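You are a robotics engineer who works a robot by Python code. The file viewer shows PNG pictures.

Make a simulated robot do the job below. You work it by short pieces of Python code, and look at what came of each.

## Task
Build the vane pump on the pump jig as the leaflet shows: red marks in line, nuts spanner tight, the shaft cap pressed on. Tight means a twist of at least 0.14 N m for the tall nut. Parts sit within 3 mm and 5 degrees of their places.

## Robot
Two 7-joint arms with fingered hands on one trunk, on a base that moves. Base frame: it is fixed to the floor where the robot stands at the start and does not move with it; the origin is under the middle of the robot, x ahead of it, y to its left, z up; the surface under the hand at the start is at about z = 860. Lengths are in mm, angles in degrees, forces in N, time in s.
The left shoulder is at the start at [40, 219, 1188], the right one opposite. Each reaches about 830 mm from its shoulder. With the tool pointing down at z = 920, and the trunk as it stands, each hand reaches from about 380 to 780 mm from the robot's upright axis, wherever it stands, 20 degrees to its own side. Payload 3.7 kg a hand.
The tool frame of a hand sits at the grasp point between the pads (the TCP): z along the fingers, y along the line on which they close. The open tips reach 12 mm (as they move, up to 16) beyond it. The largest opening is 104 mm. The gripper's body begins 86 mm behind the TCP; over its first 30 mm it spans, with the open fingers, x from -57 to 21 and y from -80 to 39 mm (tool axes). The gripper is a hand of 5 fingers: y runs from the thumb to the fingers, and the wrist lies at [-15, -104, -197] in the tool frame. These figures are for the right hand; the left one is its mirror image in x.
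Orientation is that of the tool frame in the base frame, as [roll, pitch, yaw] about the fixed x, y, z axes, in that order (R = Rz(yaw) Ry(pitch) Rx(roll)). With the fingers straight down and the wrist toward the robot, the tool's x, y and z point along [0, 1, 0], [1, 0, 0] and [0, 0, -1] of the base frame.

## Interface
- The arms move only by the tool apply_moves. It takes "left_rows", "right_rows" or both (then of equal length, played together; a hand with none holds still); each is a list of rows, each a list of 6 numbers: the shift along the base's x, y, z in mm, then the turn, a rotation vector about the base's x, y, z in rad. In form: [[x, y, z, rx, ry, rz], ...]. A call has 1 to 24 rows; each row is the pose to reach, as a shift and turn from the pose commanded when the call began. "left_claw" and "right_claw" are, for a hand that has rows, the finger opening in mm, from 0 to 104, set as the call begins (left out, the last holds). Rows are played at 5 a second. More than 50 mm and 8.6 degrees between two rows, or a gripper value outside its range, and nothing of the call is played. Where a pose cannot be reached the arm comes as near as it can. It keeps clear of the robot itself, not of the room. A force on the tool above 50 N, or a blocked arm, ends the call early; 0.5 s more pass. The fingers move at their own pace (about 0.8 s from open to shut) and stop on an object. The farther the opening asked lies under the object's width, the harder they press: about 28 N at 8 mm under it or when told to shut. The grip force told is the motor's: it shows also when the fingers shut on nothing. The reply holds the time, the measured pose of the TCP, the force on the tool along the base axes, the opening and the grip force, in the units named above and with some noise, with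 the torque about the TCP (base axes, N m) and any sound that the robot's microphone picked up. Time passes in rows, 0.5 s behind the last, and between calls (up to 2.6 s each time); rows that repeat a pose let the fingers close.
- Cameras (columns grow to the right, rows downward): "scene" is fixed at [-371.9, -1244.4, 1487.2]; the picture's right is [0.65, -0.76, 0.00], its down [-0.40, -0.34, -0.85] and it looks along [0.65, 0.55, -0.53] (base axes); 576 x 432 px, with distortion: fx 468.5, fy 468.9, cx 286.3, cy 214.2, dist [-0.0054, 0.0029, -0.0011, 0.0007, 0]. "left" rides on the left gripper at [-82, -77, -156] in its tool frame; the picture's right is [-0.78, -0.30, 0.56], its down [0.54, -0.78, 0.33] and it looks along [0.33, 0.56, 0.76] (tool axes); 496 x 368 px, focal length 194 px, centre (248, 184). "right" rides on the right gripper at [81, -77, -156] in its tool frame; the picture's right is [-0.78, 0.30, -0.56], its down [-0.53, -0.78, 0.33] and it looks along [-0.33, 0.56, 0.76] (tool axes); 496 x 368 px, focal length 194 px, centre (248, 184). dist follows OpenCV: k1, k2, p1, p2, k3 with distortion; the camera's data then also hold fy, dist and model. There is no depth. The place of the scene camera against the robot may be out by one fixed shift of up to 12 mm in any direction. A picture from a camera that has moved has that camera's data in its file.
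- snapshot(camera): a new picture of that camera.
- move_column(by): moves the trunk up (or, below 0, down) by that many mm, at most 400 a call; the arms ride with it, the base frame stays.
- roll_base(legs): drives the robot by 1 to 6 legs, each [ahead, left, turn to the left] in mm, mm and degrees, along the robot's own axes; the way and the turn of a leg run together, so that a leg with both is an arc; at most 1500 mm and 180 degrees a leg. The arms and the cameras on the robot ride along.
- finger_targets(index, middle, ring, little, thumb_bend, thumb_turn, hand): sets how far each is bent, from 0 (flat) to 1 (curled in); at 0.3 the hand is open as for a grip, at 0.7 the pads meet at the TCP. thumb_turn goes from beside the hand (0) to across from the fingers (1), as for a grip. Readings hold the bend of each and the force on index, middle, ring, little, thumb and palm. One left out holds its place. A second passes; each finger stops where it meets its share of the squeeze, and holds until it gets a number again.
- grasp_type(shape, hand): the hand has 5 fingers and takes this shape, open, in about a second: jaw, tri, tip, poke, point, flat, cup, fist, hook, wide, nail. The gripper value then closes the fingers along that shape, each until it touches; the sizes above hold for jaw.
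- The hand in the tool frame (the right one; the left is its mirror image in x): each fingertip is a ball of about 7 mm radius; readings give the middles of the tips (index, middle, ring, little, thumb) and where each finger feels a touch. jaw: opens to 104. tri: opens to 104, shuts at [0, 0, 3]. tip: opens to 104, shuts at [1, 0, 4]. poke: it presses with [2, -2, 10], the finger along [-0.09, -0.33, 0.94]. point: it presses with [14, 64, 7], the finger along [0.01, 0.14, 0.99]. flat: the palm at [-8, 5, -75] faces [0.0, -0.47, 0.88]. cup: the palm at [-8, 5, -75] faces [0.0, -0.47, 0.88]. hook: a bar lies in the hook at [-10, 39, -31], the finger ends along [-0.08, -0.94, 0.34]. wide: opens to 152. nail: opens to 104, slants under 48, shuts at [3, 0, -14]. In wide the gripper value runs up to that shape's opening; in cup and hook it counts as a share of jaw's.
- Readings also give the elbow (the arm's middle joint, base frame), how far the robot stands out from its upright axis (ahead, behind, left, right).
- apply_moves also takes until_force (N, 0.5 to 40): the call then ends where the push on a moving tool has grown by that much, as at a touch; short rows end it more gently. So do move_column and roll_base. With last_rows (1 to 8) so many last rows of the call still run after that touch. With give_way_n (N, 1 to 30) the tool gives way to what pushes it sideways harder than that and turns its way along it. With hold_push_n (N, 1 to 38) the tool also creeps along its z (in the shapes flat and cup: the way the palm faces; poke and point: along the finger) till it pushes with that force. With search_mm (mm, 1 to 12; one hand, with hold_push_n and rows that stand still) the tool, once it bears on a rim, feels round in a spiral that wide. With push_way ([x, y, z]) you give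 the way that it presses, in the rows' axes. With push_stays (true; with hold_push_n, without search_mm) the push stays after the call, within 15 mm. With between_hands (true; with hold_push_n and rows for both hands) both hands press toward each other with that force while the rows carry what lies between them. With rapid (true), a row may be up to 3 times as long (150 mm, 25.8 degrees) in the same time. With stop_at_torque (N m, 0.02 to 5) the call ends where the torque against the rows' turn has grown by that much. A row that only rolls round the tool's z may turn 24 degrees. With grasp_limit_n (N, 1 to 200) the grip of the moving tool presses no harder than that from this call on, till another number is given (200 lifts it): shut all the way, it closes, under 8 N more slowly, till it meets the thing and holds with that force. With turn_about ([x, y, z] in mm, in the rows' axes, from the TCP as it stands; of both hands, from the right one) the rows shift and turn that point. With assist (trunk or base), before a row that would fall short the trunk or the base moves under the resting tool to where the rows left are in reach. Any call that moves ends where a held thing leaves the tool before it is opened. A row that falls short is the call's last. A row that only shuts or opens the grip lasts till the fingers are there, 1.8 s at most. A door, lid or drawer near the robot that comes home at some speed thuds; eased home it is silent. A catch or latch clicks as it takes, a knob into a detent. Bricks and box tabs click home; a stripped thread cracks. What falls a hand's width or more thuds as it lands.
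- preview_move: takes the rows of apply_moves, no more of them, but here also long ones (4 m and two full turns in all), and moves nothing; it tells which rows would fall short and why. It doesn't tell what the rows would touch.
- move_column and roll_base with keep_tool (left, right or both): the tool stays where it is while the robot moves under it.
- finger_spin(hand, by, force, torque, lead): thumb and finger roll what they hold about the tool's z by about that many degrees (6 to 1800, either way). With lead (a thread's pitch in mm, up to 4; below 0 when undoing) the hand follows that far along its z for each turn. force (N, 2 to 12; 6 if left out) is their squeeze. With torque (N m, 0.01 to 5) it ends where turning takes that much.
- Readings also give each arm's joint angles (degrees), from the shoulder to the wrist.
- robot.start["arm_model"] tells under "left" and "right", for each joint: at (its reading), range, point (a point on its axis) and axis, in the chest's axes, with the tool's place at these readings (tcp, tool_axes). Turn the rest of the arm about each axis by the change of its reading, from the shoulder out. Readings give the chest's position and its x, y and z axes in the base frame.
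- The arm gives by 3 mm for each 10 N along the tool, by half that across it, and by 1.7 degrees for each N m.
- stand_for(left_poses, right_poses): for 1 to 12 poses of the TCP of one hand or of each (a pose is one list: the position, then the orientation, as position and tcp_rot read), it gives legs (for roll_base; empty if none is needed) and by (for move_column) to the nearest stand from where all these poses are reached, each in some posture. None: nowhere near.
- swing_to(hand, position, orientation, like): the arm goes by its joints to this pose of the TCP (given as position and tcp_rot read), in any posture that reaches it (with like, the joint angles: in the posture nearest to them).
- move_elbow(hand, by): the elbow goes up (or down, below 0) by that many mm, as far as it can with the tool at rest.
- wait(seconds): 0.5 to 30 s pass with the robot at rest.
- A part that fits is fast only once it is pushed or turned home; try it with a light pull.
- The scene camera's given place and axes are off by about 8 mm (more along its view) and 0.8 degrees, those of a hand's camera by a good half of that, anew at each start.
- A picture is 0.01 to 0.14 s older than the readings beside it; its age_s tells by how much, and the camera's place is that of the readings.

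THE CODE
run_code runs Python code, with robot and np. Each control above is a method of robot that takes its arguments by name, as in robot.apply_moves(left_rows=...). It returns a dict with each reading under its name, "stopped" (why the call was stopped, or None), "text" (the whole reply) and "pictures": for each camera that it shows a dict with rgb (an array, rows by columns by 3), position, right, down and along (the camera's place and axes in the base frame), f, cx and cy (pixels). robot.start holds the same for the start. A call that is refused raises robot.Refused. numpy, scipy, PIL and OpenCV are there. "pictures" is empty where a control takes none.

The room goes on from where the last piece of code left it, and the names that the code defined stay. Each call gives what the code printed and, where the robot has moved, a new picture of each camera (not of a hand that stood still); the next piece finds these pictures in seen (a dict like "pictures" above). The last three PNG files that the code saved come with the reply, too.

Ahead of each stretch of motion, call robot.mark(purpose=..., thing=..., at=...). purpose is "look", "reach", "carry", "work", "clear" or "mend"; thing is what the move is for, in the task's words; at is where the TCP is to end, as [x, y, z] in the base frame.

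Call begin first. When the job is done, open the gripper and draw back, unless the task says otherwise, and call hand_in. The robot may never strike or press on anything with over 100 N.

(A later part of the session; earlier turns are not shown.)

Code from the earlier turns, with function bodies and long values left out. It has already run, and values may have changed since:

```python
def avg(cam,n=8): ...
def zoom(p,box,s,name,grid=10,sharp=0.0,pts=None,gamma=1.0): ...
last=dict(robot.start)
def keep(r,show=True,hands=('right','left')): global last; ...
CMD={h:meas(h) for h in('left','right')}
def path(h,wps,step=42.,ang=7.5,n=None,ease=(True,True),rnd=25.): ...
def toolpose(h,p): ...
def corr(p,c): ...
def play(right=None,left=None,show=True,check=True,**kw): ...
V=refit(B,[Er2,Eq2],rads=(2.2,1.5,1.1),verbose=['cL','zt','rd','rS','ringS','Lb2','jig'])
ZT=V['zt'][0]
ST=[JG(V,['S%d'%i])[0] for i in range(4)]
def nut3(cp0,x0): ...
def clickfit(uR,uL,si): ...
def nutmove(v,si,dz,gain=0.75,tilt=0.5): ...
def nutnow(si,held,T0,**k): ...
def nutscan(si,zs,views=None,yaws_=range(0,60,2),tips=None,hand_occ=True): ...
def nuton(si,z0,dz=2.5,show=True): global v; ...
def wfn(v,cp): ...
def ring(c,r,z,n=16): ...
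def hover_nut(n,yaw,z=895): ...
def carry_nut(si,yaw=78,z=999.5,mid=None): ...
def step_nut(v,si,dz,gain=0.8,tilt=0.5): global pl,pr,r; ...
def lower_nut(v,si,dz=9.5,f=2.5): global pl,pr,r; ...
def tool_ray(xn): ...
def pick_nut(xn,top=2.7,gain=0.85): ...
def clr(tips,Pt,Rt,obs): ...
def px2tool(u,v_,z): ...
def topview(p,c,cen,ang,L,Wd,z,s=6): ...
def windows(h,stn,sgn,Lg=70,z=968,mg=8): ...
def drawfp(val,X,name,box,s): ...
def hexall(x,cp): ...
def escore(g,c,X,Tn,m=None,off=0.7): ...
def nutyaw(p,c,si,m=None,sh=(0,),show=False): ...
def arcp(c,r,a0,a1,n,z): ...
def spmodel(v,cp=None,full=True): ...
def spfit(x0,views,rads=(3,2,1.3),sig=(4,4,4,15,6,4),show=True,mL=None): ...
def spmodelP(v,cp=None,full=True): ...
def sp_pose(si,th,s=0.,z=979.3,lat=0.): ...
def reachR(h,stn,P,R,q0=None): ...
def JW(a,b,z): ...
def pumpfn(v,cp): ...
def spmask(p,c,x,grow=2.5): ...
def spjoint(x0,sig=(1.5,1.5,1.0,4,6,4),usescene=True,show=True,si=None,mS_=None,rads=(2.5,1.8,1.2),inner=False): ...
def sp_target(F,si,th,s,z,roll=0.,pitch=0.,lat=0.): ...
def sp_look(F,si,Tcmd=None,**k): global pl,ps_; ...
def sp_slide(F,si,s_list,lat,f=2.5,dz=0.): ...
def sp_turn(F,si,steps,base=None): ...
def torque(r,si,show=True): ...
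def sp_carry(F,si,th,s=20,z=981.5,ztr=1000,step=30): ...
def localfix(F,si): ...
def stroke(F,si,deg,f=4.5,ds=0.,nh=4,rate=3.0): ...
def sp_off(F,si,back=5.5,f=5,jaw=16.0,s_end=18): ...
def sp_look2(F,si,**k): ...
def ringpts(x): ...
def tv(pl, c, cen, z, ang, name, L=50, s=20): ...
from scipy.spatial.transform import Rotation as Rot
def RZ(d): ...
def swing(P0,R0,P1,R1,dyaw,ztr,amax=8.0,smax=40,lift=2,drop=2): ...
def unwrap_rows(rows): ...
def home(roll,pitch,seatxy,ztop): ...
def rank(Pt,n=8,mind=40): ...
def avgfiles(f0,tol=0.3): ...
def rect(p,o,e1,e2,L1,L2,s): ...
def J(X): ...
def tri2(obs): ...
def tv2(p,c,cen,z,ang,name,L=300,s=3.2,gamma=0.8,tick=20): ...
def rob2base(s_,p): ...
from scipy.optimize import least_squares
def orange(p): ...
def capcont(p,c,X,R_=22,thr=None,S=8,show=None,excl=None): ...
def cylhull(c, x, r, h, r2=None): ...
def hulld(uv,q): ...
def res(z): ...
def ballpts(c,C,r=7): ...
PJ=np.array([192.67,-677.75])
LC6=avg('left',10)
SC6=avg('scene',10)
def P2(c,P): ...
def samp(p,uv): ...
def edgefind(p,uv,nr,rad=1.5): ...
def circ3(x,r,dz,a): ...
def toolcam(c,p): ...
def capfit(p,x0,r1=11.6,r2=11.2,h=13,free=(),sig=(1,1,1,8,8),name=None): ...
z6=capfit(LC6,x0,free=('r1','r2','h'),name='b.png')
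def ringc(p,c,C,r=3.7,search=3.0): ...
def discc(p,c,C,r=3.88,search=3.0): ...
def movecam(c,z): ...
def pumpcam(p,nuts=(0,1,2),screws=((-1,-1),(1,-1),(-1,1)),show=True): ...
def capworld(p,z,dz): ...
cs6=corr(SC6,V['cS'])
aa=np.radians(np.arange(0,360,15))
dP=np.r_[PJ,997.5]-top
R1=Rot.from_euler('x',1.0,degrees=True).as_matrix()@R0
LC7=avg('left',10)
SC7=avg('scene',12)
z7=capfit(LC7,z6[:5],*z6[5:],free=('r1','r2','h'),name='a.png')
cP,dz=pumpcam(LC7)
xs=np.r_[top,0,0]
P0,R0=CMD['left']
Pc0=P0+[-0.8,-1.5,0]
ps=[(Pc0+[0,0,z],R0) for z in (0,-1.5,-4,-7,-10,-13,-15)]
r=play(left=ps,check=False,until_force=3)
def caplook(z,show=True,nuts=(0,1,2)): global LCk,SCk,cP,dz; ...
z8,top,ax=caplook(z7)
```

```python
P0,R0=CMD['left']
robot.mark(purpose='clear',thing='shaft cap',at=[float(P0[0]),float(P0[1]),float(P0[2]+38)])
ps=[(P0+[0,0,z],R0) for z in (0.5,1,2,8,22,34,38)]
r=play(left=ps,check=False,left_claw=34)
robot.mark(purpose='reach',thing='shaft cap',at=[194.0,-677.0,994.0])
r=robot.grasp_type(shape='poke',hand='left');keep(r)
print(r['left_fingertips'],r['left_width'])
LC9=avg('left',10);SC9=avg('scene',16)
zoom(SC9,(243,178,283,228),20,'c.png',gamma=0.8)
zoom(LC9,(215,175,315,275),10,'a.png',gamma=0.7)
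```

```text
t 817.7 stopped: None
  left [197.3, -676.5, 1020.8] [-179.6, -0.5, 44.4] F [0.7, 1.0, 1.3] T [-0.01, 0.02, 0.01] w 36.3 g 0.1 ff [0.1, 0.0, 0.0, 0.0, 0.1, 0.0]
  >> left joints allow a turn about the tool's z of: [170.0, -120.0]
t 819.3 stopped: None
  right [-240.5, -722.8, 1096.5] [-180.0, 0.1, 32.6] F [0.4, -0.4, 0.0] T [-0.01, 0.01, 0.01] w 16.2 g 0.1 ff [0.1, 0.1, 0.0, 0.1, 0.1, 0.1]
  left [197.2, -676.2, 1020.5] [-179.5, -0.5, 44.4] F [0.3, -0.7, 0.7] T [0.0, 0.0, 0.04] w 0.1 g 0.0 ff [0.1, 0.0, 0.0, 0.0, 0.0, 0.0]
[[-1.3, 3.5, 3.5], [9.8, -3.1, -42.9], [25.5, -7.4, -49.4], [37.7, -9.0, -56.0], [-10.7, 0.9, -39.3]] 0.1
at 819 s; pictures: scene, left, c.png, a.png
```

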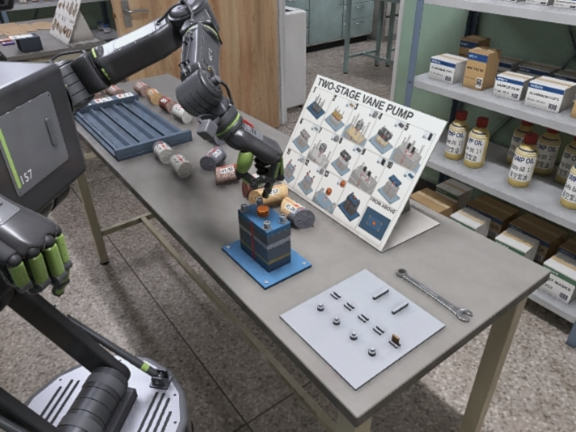

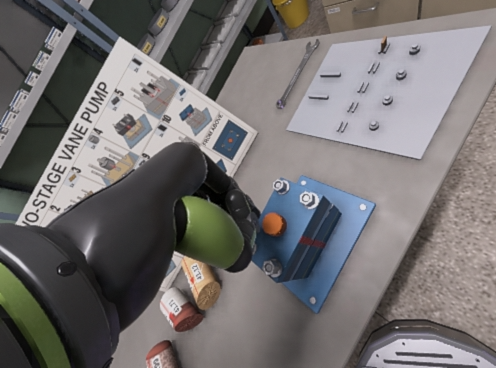

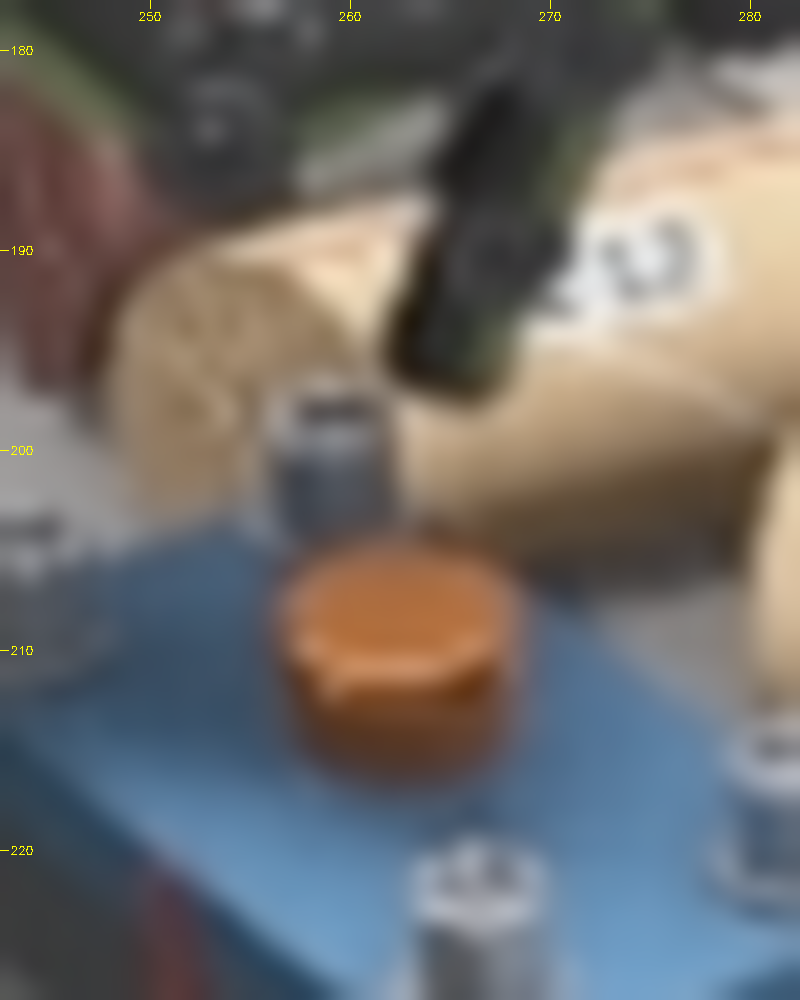

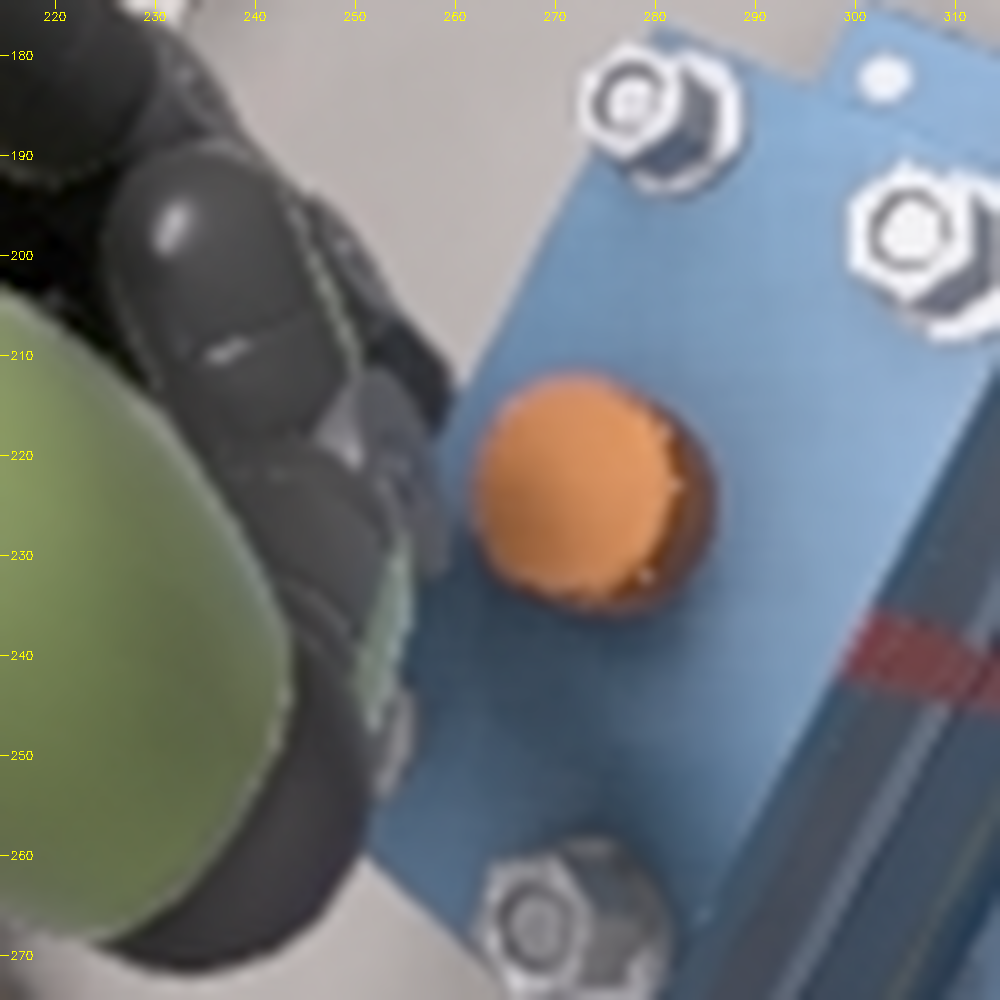

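```python
def capfit2(pl,cP,psn,cs,x0,r1=12.0,r2=11.1,h=13.7,names=('a.png','c.png'),free=False):
    aT=np.radians(np.arange(0,360,10))
    views=[]
    for p,c,sg in ((pl,cP,0.25),(psn,cs,0.3)):
        if p is None: continue
        d=c['position'][:2]-x0[:2];az=np.arctan2(d[1],d[0])
        views.append((p,c,az+np.radians(np.arange(-70,71,8)),sg))
    z=np.r_[x0,r1,r2,h];z0=z.copy();sgp=np.r_[2,2,4,6,6,[.5,.5,1] if free else [.01,.01,.01]]
    def pts(z,v,da=0): return P2(v[1],np.vstack([circ3(z,z[5],0,aT+da),circ3(z,z[6],-z[7],v[2]+da)]))
    for rad in (1.5,1,0.8,0.8):
        D=[]
        for v in views:
            uv=pts(z,v);tg=pts(z,v,0.01)-uv;nr=np.stack([tg[:,1],-tg[:,0]],1);nr/=np.linalg.norm(nr,axis=1)[:,None]
            q,g=edgefind(v[0],uv,nr,rad);D.append((q,nr,(g>10)*np.minimum(g/30,1)))
        s_=least_squares(lambda z:np.r_[np.concatenate([w*((pts(z,v)-q)*nr).sum(1)/v[3] for v,(q,nr,w) in zip(views,D)]),(z-z0)/sgp],z,loss='soft_l1');z=s_.x
    print('cap off',np.round(z[:2]-PJ,2),'top',round(z[2],2),'tilt',np.round(z[3:5],1),'dims',np.round(z[5:],2),'+-',np.round(np.sqrt(np.diag(np.linalg.inv(s_.jac.T@s_.jac))),2))
    for v,nm in zip(views,names):
        u=P2(v[1],z[:3]-[0,0,6])[0].astype(int);k=20 if v[0] is pl else 14
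        zoom(v[0],(u[0]-k,u[1]-k,u[0]+k,u[1]+k),int(450/k),nm,pts=pts(z,v),gamma=0.8)
    return z
cP9,dz9=pumpcam(LC9)
zb=capfit2(LC9,cP9,SC9,cs6,np.r_[PJ,984,0,0],free=True)
Pt,Rt=toolpose('left',LC9)
tipw=np.r_[PJ,975]+Rot.from_rotvec(np.radians(dz9[3:])).as_matrix()@(Pt+Rt@np.array([-1.3,3.5,3.5])-np.r_[PJ,975])+dz9[:3]
print('tip',np.round(tipw,1),'scene px',P2(cs6,tipw),CMD['left'][0])
```

```text
nut 0 [0.7 0.8] 45
nut 1 [0.4 1.2] 90
nut 2 [0.6 1.2] 77
screw -1 -1 [-0.1  0.7] 80
screw 1 -1 [0.1 0.9] 76
screw -1 1 [-0.1  0.5] 70
cam shift [ 0.07 -0.82  1.73 -0.06  0.13 -0.01] +- [0.22 0.12 0.44 0.1  0.12 0.11] res [-0.07  0.    0.05  0.01 -0.08 -0.06 -0.04  0.21  0.   -0.08  0.19 -0.05]
cap off [-0.01  0.07] top 984.23 tilt [ 2.3 -2.4] dims [11.84 11.9  13.39] +- [0.15 0.1  0.21 0.74 1.04 0.09 0.21 0.35]
tip [ 197.9 -680.4 1017. ] scene px [[264.66 193.47]] [ 195.11 -677.7  1020.62]
at 819 s; pictures: a.png, c.png
```

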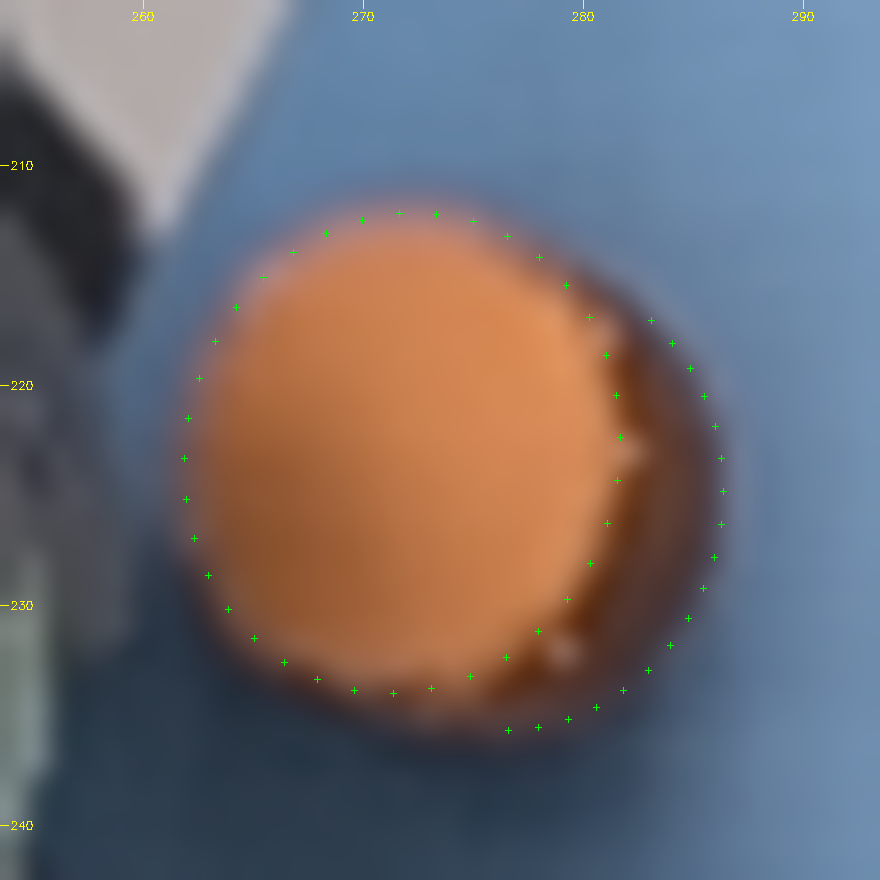

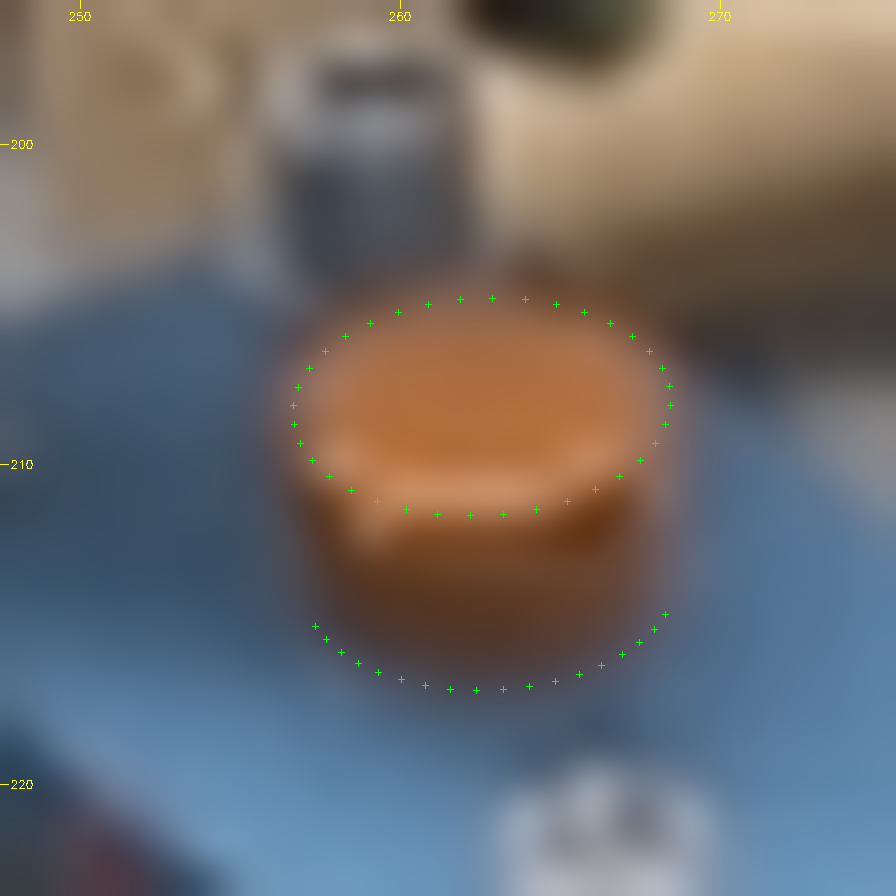

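```python
P0,R0=CMD['left']
P1=P0+[-5.0,2.9,-20]
ps=[(P0+[-2.5,1.5,-4],R0),(P1+[0,0,8],R0),(P1+[0,0,2],R0),(P1,R0)]
r=play(left=ps,check=False)
LCa=avg('left',8);SCa=avg('scene',12)
cPa,dza=pumpcam(LCa,show=False)
Pt,Rt=toolpose('left',LCa)
tipw=np.r_[PJ,975]+Rot.from_rotvec(np.radians(dza[3:])).as_matrix()@(Pt+Rt@np.array(last['left_fingertips'][0])-np.r_[PJ,975])+dza[:3]
print('tip',np.round(tipw,1),np.round(tipw[:2]-PJ,1))
zoom(SCa,(243,183,283,223),22,'c.png',gamma=0.8,pts=np.vstack([ballpts(cs6,tipw),P2(cs6,np.r_[PJ,984.2])]))
zoom(LCa,(230,190,300,260),12,'a.png',gamma=0.7,pts=np.vstack([ballpts(cPa,tipw),P2(cPa,np.r_[PJ,984.2])]))
```

```text
t 820.6 stopped: None
  left [192.7, -672.6, 1001.7] [-179.5, -0.5, 44.4] F [0.4, 0.4, -0.3] T [-0.03, -0.02, -0.01] w 0.1 g 0.0 ff [0.1, 0.1, 0.1, 0.1, 0.1, 0.0]
  >> left joints allow a turn about the tool's z of: [210.0, -120.0]
cam shift [ 0.29 -0.95  0.39 -0.06  0.21 -0.02] +- [0.22 0.12 0.37 0.09 0.11 0.1 ] res [-0.04 -0.    0.01  0.01 -0.07 -0.05 -0.02  0.15  0.03 -0.03  0.13 -0.06]
tip [ 190.9 -674.3  998.7] [-1.7  3.4]
at 821 s; pictures: scene, left, c.png, a.png
```

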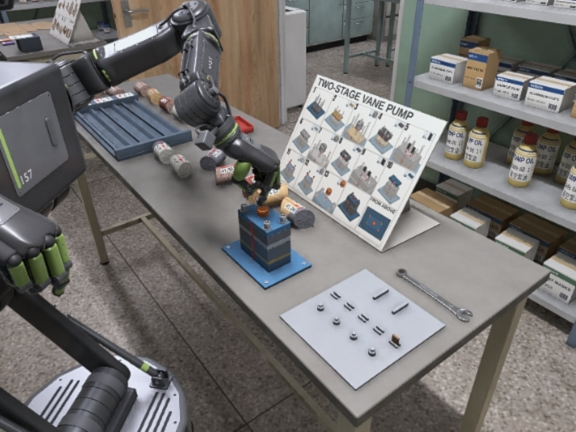

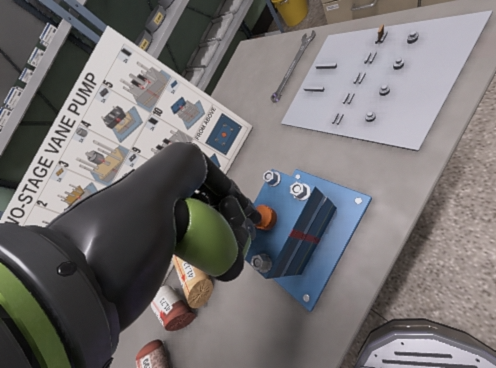

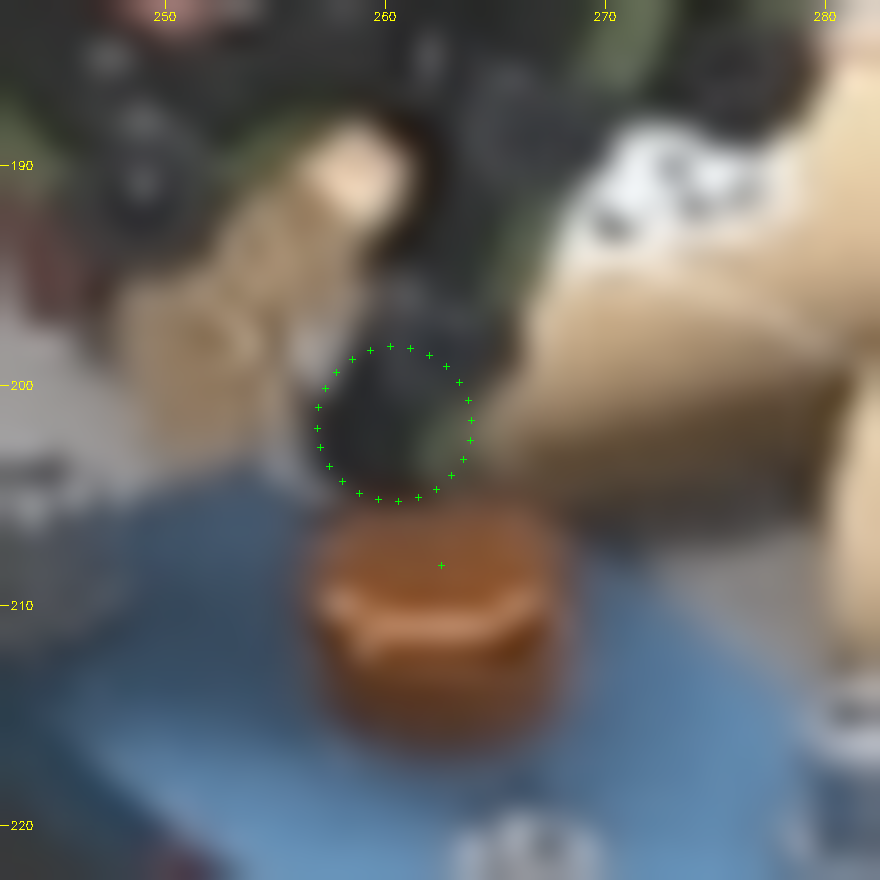

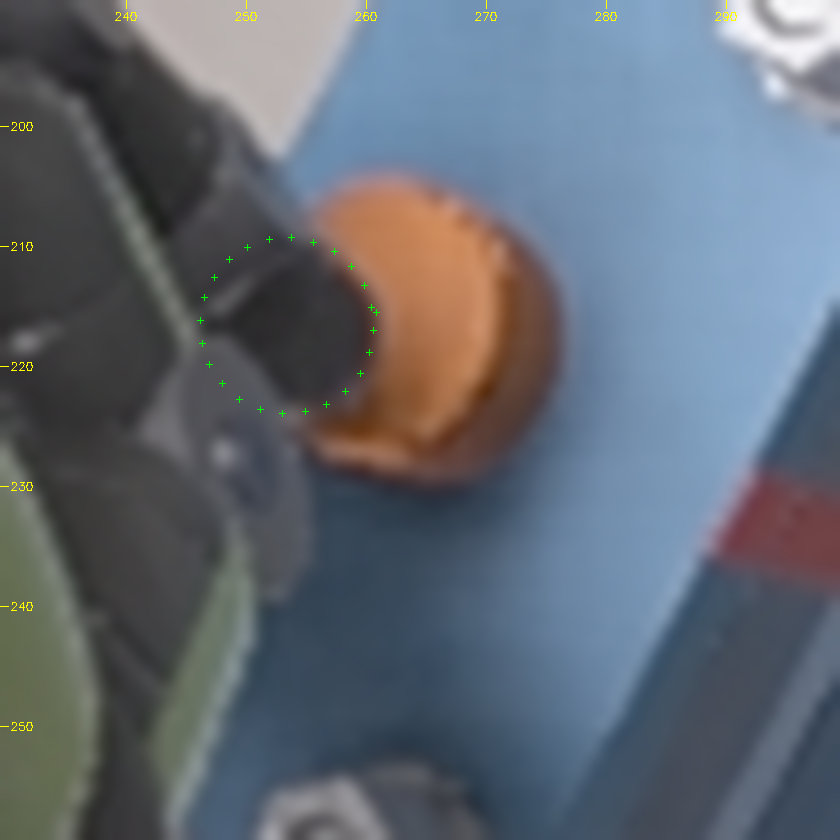

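```python
P0,R0=CMD['left']
P1=P0+[1.3,-2.5,0]
ps=[(P1+[0,0,z],R0) for z in (-1,-4,-7,-9,-11,-13,-15,-17,-19,-21,-23)]
robot.mark(purpose='work',thing='shaft cap',at=[float(P1[0]),float(P1[1]),991.0])
r=play(left=ps,check=False,until_force=22)
print(r['text'][:1200]);print(CMD['left'][0]-P1)
LCb=avg('left',8);SCb=avg('scene',12)
zoom(SCb,(243,183,283,223),22,'c.png',gamma=0.8,pts=P2(cs6,np.vstack([circ3(zb,zb[5],0,aa),circ3(zb,zb[6],-zb[7],aa)[12:]])))
zoom(LCb,(230,190,300,260),12,'a.png',gamma=0.7)
```

```text
t 823.2 stopped: stopped in row 10 (left hand): the force on the tool changed by as much as was asked; the commanded pose now lies on the row's line, as far along as the tool got
  left [193.0, -677.7, 996.4] [-179.8, 0.0, 44.7] F [0.8, -1.0, 5.5] T [-0.04, -0.01, -0.01] w 0.1 g 0.1 ff [5.5, 0.1, 0.1, 0.0, 0.1, 0.0]
  >> left joints allow a turn about the tool's z of: [180.0, -120.0] | stopped in row 10 (left hand): the force on the tool changed by as much as was asked; the commanded pose now lies on the row's line, as far along as the tool got
clock: 823.2
left_position: [193.0, -677.7, 996.4]
left_tcp_rot: [-179.8, 0.0, 44.7]
left_ft_force: [0.8, -1.0, 5.5]
left_wrist_torque: [-0.04, -0.01, -0.01]
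left_width: 0.1
left_finger_force: 0.1
left_shape: poke
left_bend: [0.7, 0.93, 0.95, 0.96, 1.0, 1.0]
left_finger forces: [5.5, 0.1, 0.1, 0.0, 0.1, 0.0]
left_fingertips: [[-2.1, 2.2, 2.9], [9.1, -3.4, -46.7], [25.0, -6.4, -54.8], [37.1, -9.7, -60.7], [-6.1, -3.6, -41.4]]
left_touch: [[-1.8, 5.9, 11.1], -, -, -, -]
left_joint angles: [111.6, 23.8, -111.0, 105.9, 68.3, -76.6, 99.4]
left_elbow: [315.0, -377.1, 1270.4]
right_position: [-240.8, -722.9, 1096.5]
right_tcp_rot: [179.9, 0.3, 32.6]
right_ft_force: [0.6, -0.3, 0.6]
right_wrist_torque: [0.03, -0.01, 0.01]
right_width: 16.2
right_finger_force: 0.0
right_shape: tip
right_bend: [0.63, 0.93, 0.95, 0.96, 0.63, 1.0]
right_finger forces: [0.0, 0.0, 0.0, 0.0, 0.0, 0.0]
right_fingertips: [[1.1, 15.2, 4.1], [-9.3, -3.9, -47.0], [-25.1, -7.4, -56.0], [-35.6, -7.8, -62.4], [-0.3, -15.9, 3.1]]
right_joint angles: [113.1, 93.6, -78.0, 139.4, 89.4, -87.8, 44.8]
right_elbow: [-568.8, -588.8, 1169.9]
left joints allow a turn about the tool's z of: [180.0, -120.0]
trunk travel left (down, u
[ 1.59 -0.4  -4.22]
at 823 s; pictures: scene, left, c.png, a.png
```

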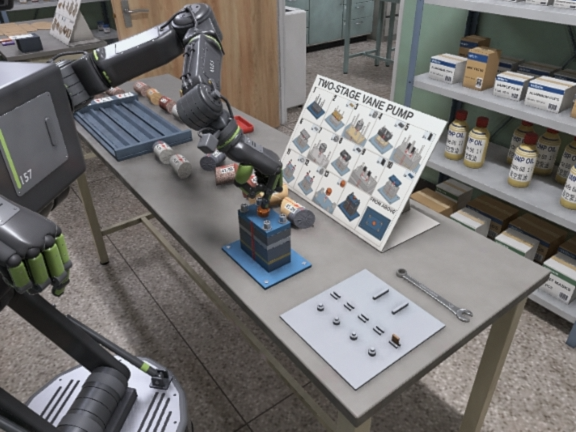

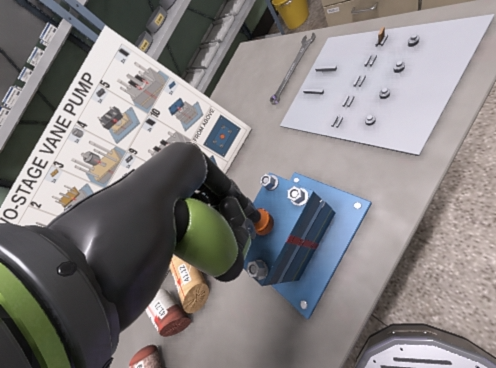

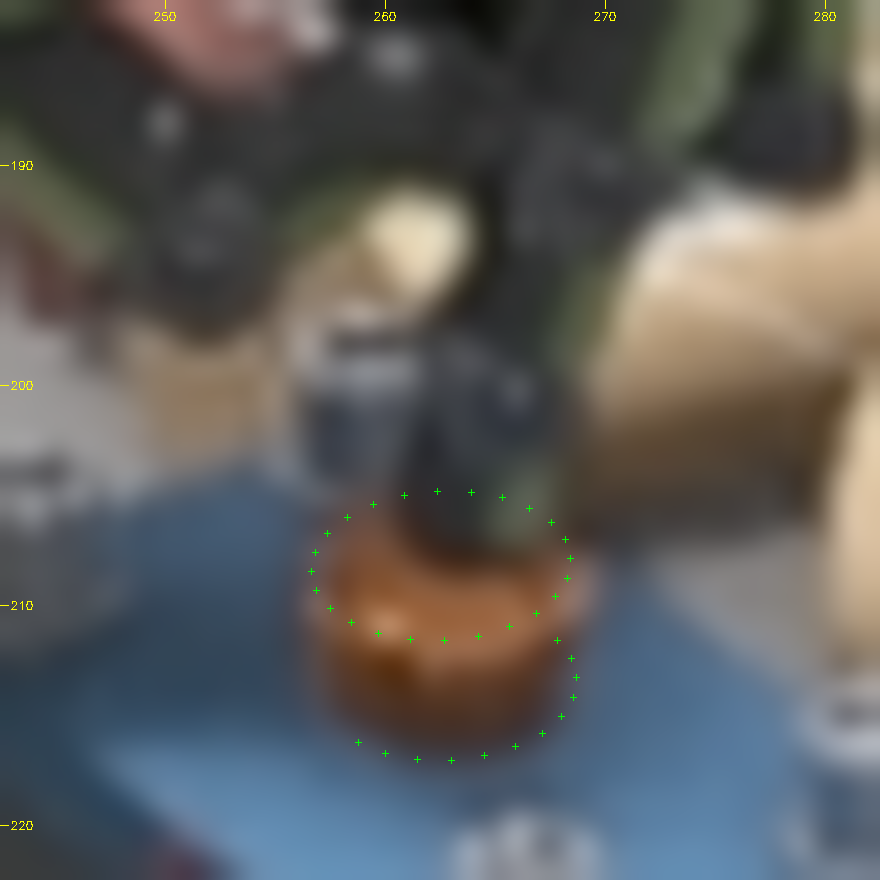

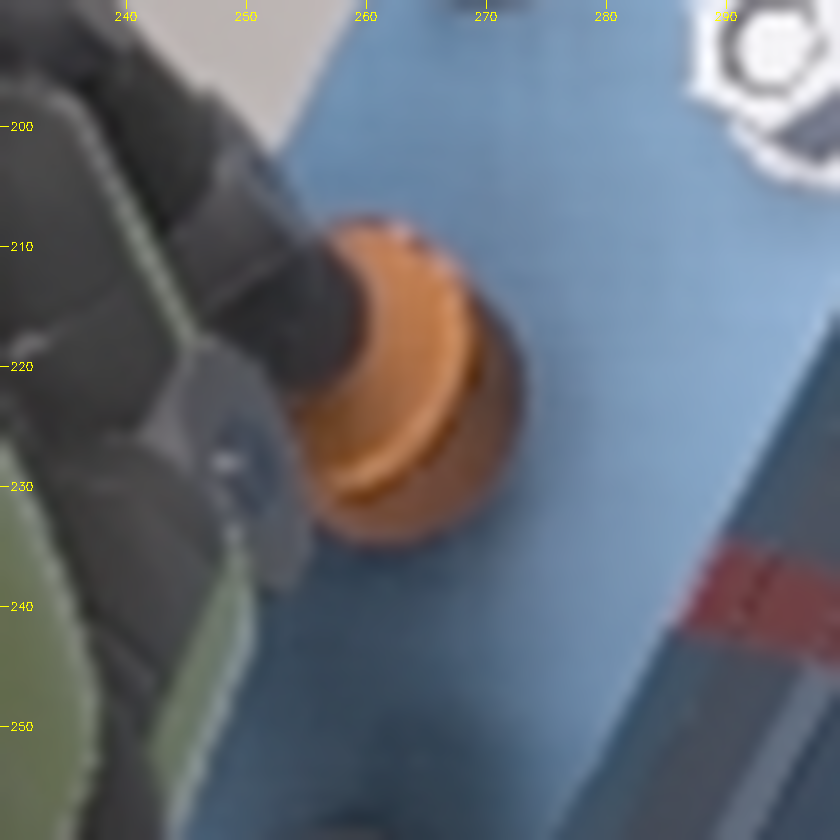

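```python
cPb,dzb=pumpcam(LCb,show=False)
def t2w(p,dz,t):
    Pt,Rt=toolpose('left',p)
    return np.r_[PJ,975]+Rot.from_rotvec(np.radians(dz[3:])).as_matrix()@(Pt+Rt@np.array(t)-np.r_[PJ,975])+dz[:3]
for nm,t in (('ball',last['left_fingertips'][0]),('touch',last['left_touch'][0])):
    w=t2w(LCb,dzb,t);print(nm,np.round(w,1),J(w))
SCb=avg('scene',24)
best=[]
zt_=capfit2(LCb,cPb,SCb,cs6,np.r_[PJ+[1.0,-1],983.5,9,6],r1=11.84,r2=11.9,h=13.4)
print(r.get('sound'),[k for k in r if 'sound' in k or 'hear' in k]); print(r['text'][1200:])
```

```text
cam shift [ 0.36 -1.78  0.29  0.    0.23  0.02] +- [0.22 0.12 0.36 0.09 0.11 0.1 ] res [-0.03 -0.07 -0.02  0.05 -0.01 -0.05 -0.03  0.09 -0.01 -0.07  0.14  0.02]
ball [ 193.5 -682.3  994.2] [  1.8  -4.3 134. ]
touch [ 196.3 -684.7  986. ] [  5.   -6.  125.8]
cap off [ 0.38 -1.62] top 984.11 tilt [11.2 -2.3] dims [11.84 11.9  13.4 ] +- [0.17 0.1  0.24 0.7  0.6  0.01 0.01 0.01]
None []
p): [-405.0, 66.0]
robot x, y, heading: [-133.3, -276.2, -58.7]
stands out: [556.0, 341.0, 396.0, 606.0]
chest position: [-132.3, -280.0, 1168.1]
chest axes: [[0.5225, -0.8526, -0.0009], [0.8526, 0.5225, 0.0015], [-0.0008, -0.0016, 1.0]]
stopped in row 10 (left hand): the force on the tool changed by as much as was asked; the commanded pose now lies on the row's line, as far along as the tool got
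at 823 s; pictures: a.png, c.png
```

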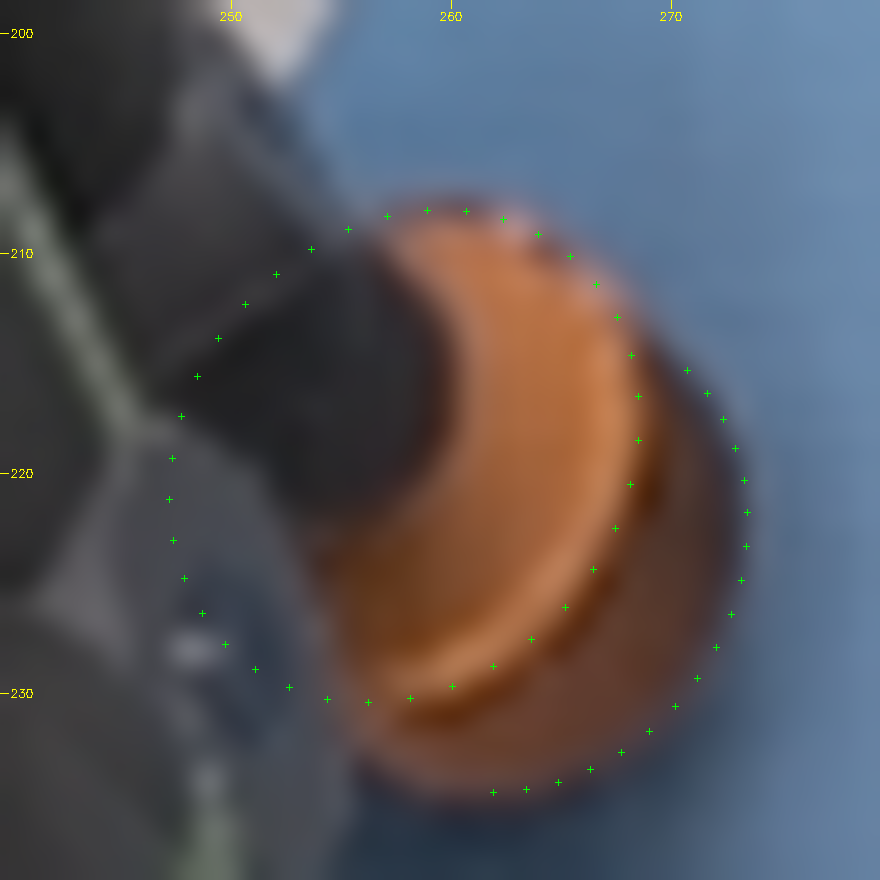

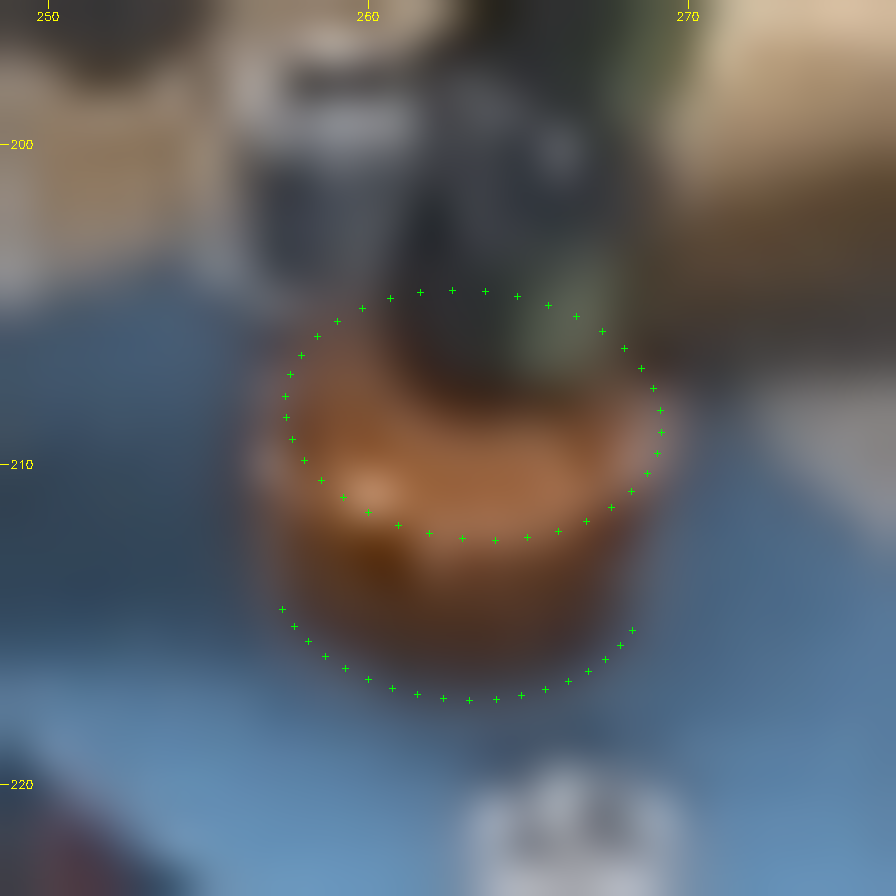

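```python
P0,R0=CMD['left']
robot.mark(purpose='mend',thing='shaft cap',at=[float(P0[0]-0.8),float(P0[1]+3.8),float(P0[2])])
ps=[(P0+d,R0) for d in ([0,0,3],[-0.3,1.5,6],[-0.8,3.8,6],[-0.8,3.8,4])]
r=play(left=ps,check=False)
def look_press(x0):
    global LCc,SCc,cPc,dzc
    LCc=avg('left',8);SCc=avg('scene',20)
    cPc,dzc=pumpcam(LCc,show=False)
    w=t2w(LCc,dzc,last['left_fingertips'][0]);print('ball',last['left_fingertips'][0],np.round(w,1),J(w))
    if last.get('left_touch') and last['left_touch'][0] is not None:
        w2=t2w(LCc,dzc,last['left_touch'][0]);print('touch',last['left_touch'][0],J(w2))
    z=capfit2(LCc,cPc,SCc,cs6,x0,r1=11.84,r2=11.9,h=13.4)
    zoom(SCc,(248,190,278,220),30,'b.png',gamma=0.7,pts=np.vstack([ballpts(cs6,w),P2(cs6,np.r_[PJ,984.2])]))
    return z
zc2=look_press(np.r_[PJ,984.2,4,-2])
```

```text
t 824.4 stopped: None
  left [191.2, -672.5, 997.6] [-179.3, -0.6, 44.7] F [-0.2, 0.2, -0.1] T [0.0, 0.03, 0.02] w 0.1 g 0.1 ff [0.0, 0.1, 0.0, 0.1, 0.1, 0.1]
  >> left joints allow a turn about the tool's z of: [210.0, -120.0]
cam shift [ 0.28 -1.4   1.52 -0.01  0.23  0.02] +- [0.25 0.13 0.42 0.11 0.12 0.11] res [-0.07  0.08  0.02 -0.07 -0.09 -0.1   0.01  0.27  0.01  0.09  0.18 -0.22]
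ball [-2.2, 0.8, 2.8] [ 190.  -674.8  995.1] [ -3.2   2.4 134.9]
cap off [ 0.31 -0.7 ] top 984.01 tilt [ 2.5 -2.2] dims [11.84 11.9  13.4 ] +- [0.18 0.12 0.24 0.9  0.64 0.01 0.01 0.01]
at 824 s; pictures: scene, left, a.png, c.png, b.png
```

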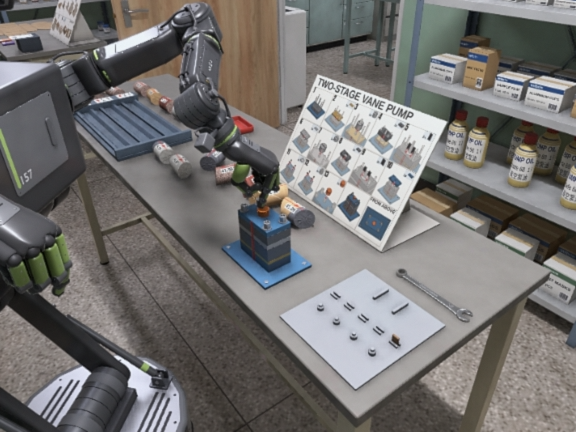

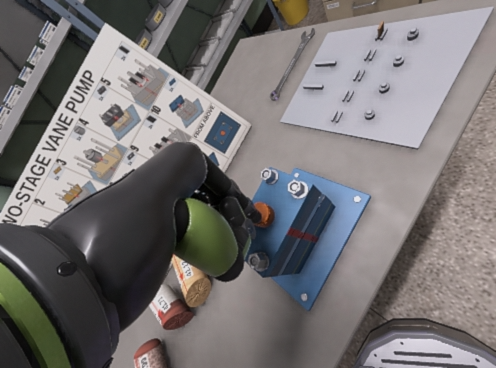

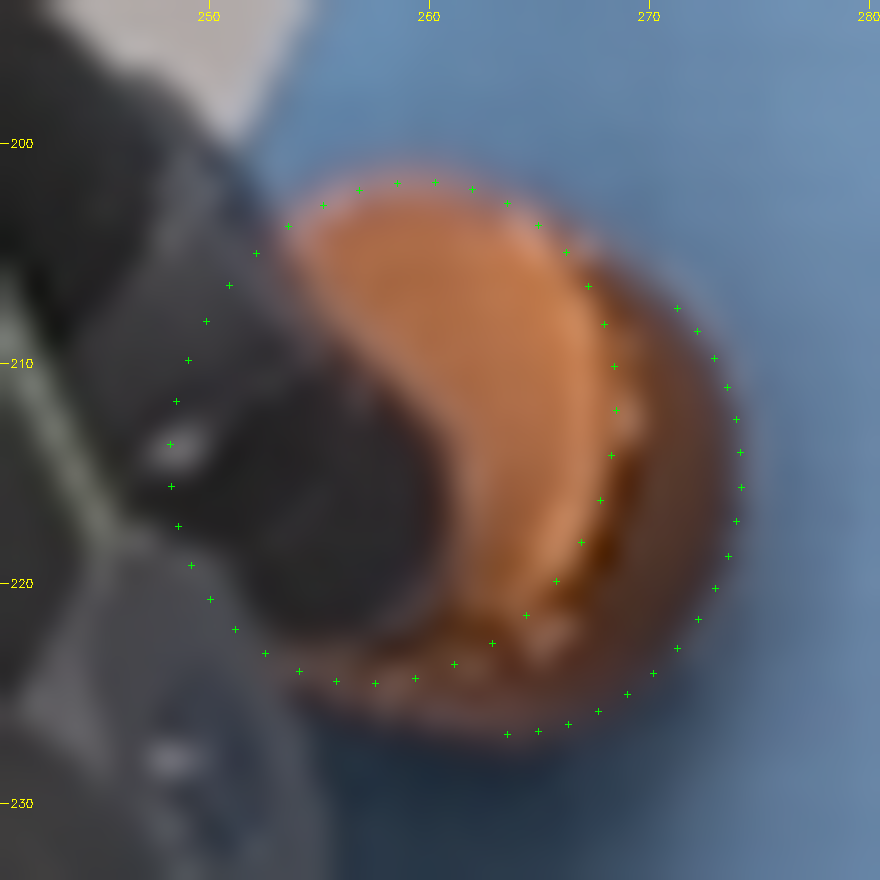

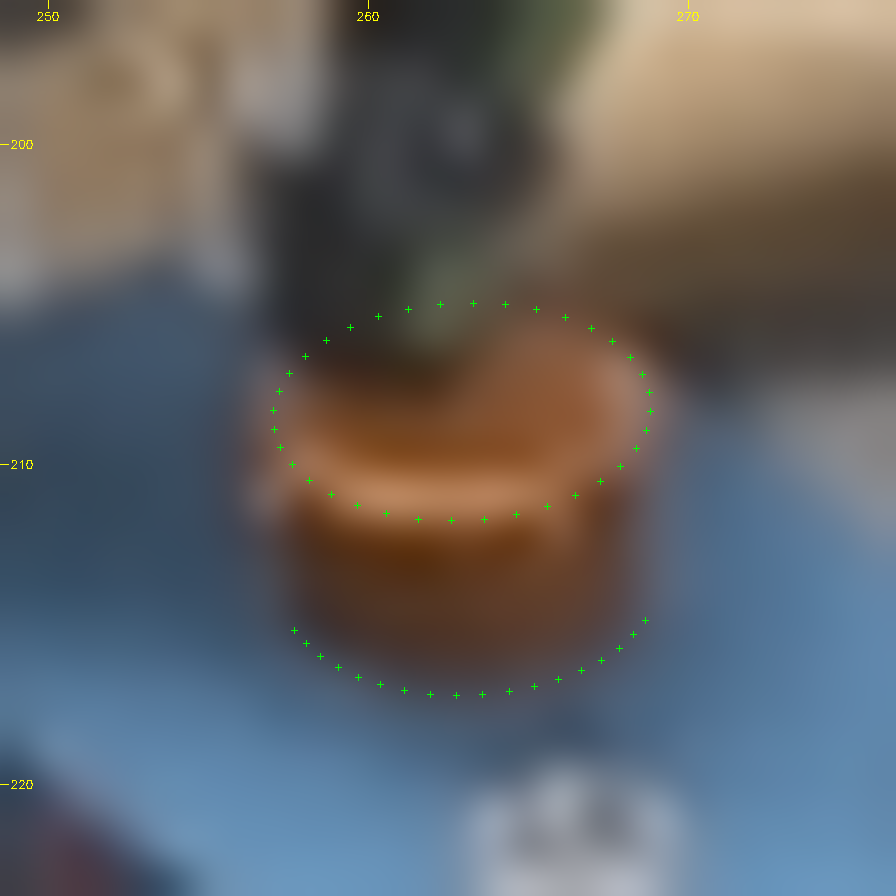

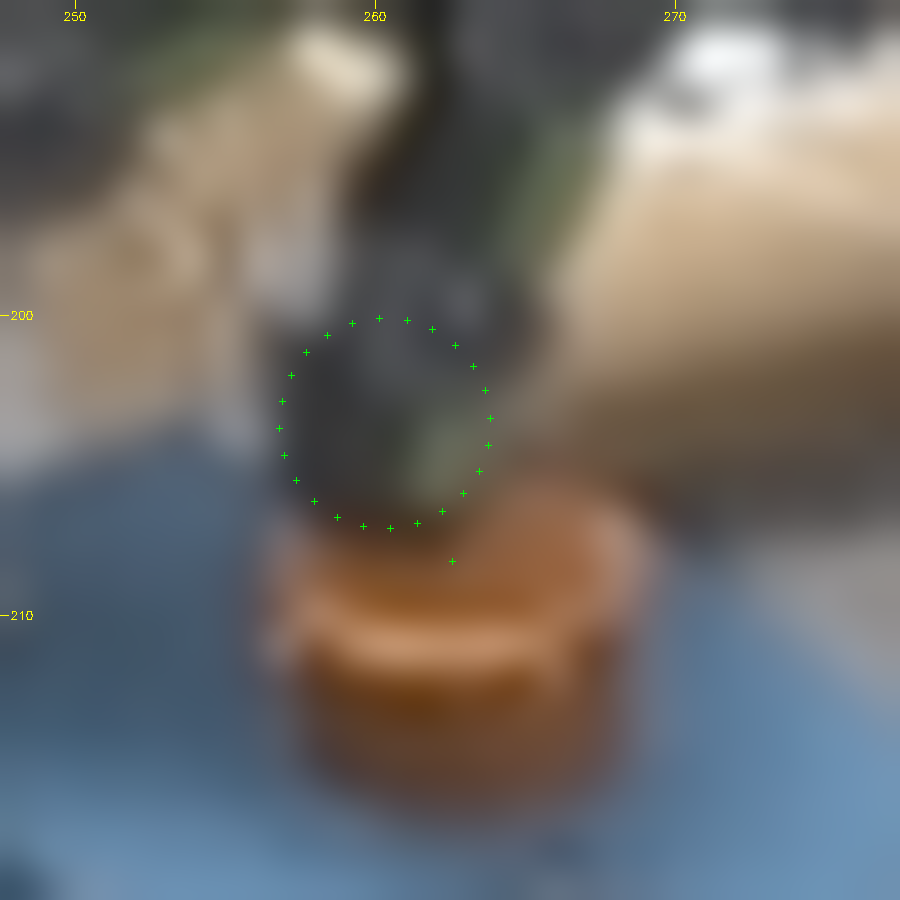

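```python
P0,R0=CMD['left']
robot.mark(purpose='work',thing='shaft cap',at=[float(P0[0]+0.9),float(P0[1]-0.8),992.0])
ps=[(P0+d,R0) for d in ([0.45,-0.4,-1],[0.9,-0.8,-2],[0.9,-0.8,-3],[0.9,-0.8,-3],[0.9,-0.8,-3],[0.9,-0.8,-3],[0.9,-0.8,-3])]
r=play(left=ps,check=False,hold_push_n=5,push_way=[0,0,-1],push_stays=True)
print(r['text'][-400:])
zc2=look_press(np.r_[PJ,984.1,2,-2])
```

```text
t 826.3 stopped: None
  left [192.0, -672.6, 997.0] [-179.6, -0.4, 44.8] F [-1.3, 0.1, 5.8] T [-0.06, -0.01, 0.03] w 0.1 g 0.0 ff [6.4, 0.0, 0.1, 0.0, 0.0, 0.0]
  >> left joints allow a turn about the tool's z of: [210.0, -120.0]
, -78.1, 139.4, 89.4, -87.8, 44.8]
right_elbow: [-568.8, -588.8, 1169.9]
left joints allow a turn about the tool's z of: [210.0, -120.0]
trunk travel left (down, up): [-405.0, 66.0]
robot x, y, heading: [-133.3, -276.2, -58.7]
stands out: [551.0, 341.0, 397.0, 606.0]
chest position: [-133.3, -278.5, 1167.7]
chest axes: [[0.5226, -0.8525, -0.0004], [0.8525, 0.5226, 0.0016], [-0.0012, -0.0012, 1.0]]
cam shift [-0.58 -1.53  0.39 -0.06  0.18  0.06] +- [0.22 0.12 0.38 0.1  0.12 0.12] res [-0.1   0.02  0.03 -0.03 -0.05 -0.05  0.02  0.3  -0.07  0.02  0.32 -0.15]
ball [-2.5, -0.8, 3.1] [ 189.3 -674.7  993.8] [ -4.    2.3 133.6]
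touch [-4.9, 2.0, 11.4] [ -3.   -1.2 125.3]
cap off [-0.5  -0.27] top 984.32 tilt [ 1.5 -8. ] dims [11.84 11.9  13.4 ] +- [0.18 0.1  0.25 0.75 0.7  0.01 0.01 0.01]
at 826 s; pictures: scene, a.png, c.png, b.png
```

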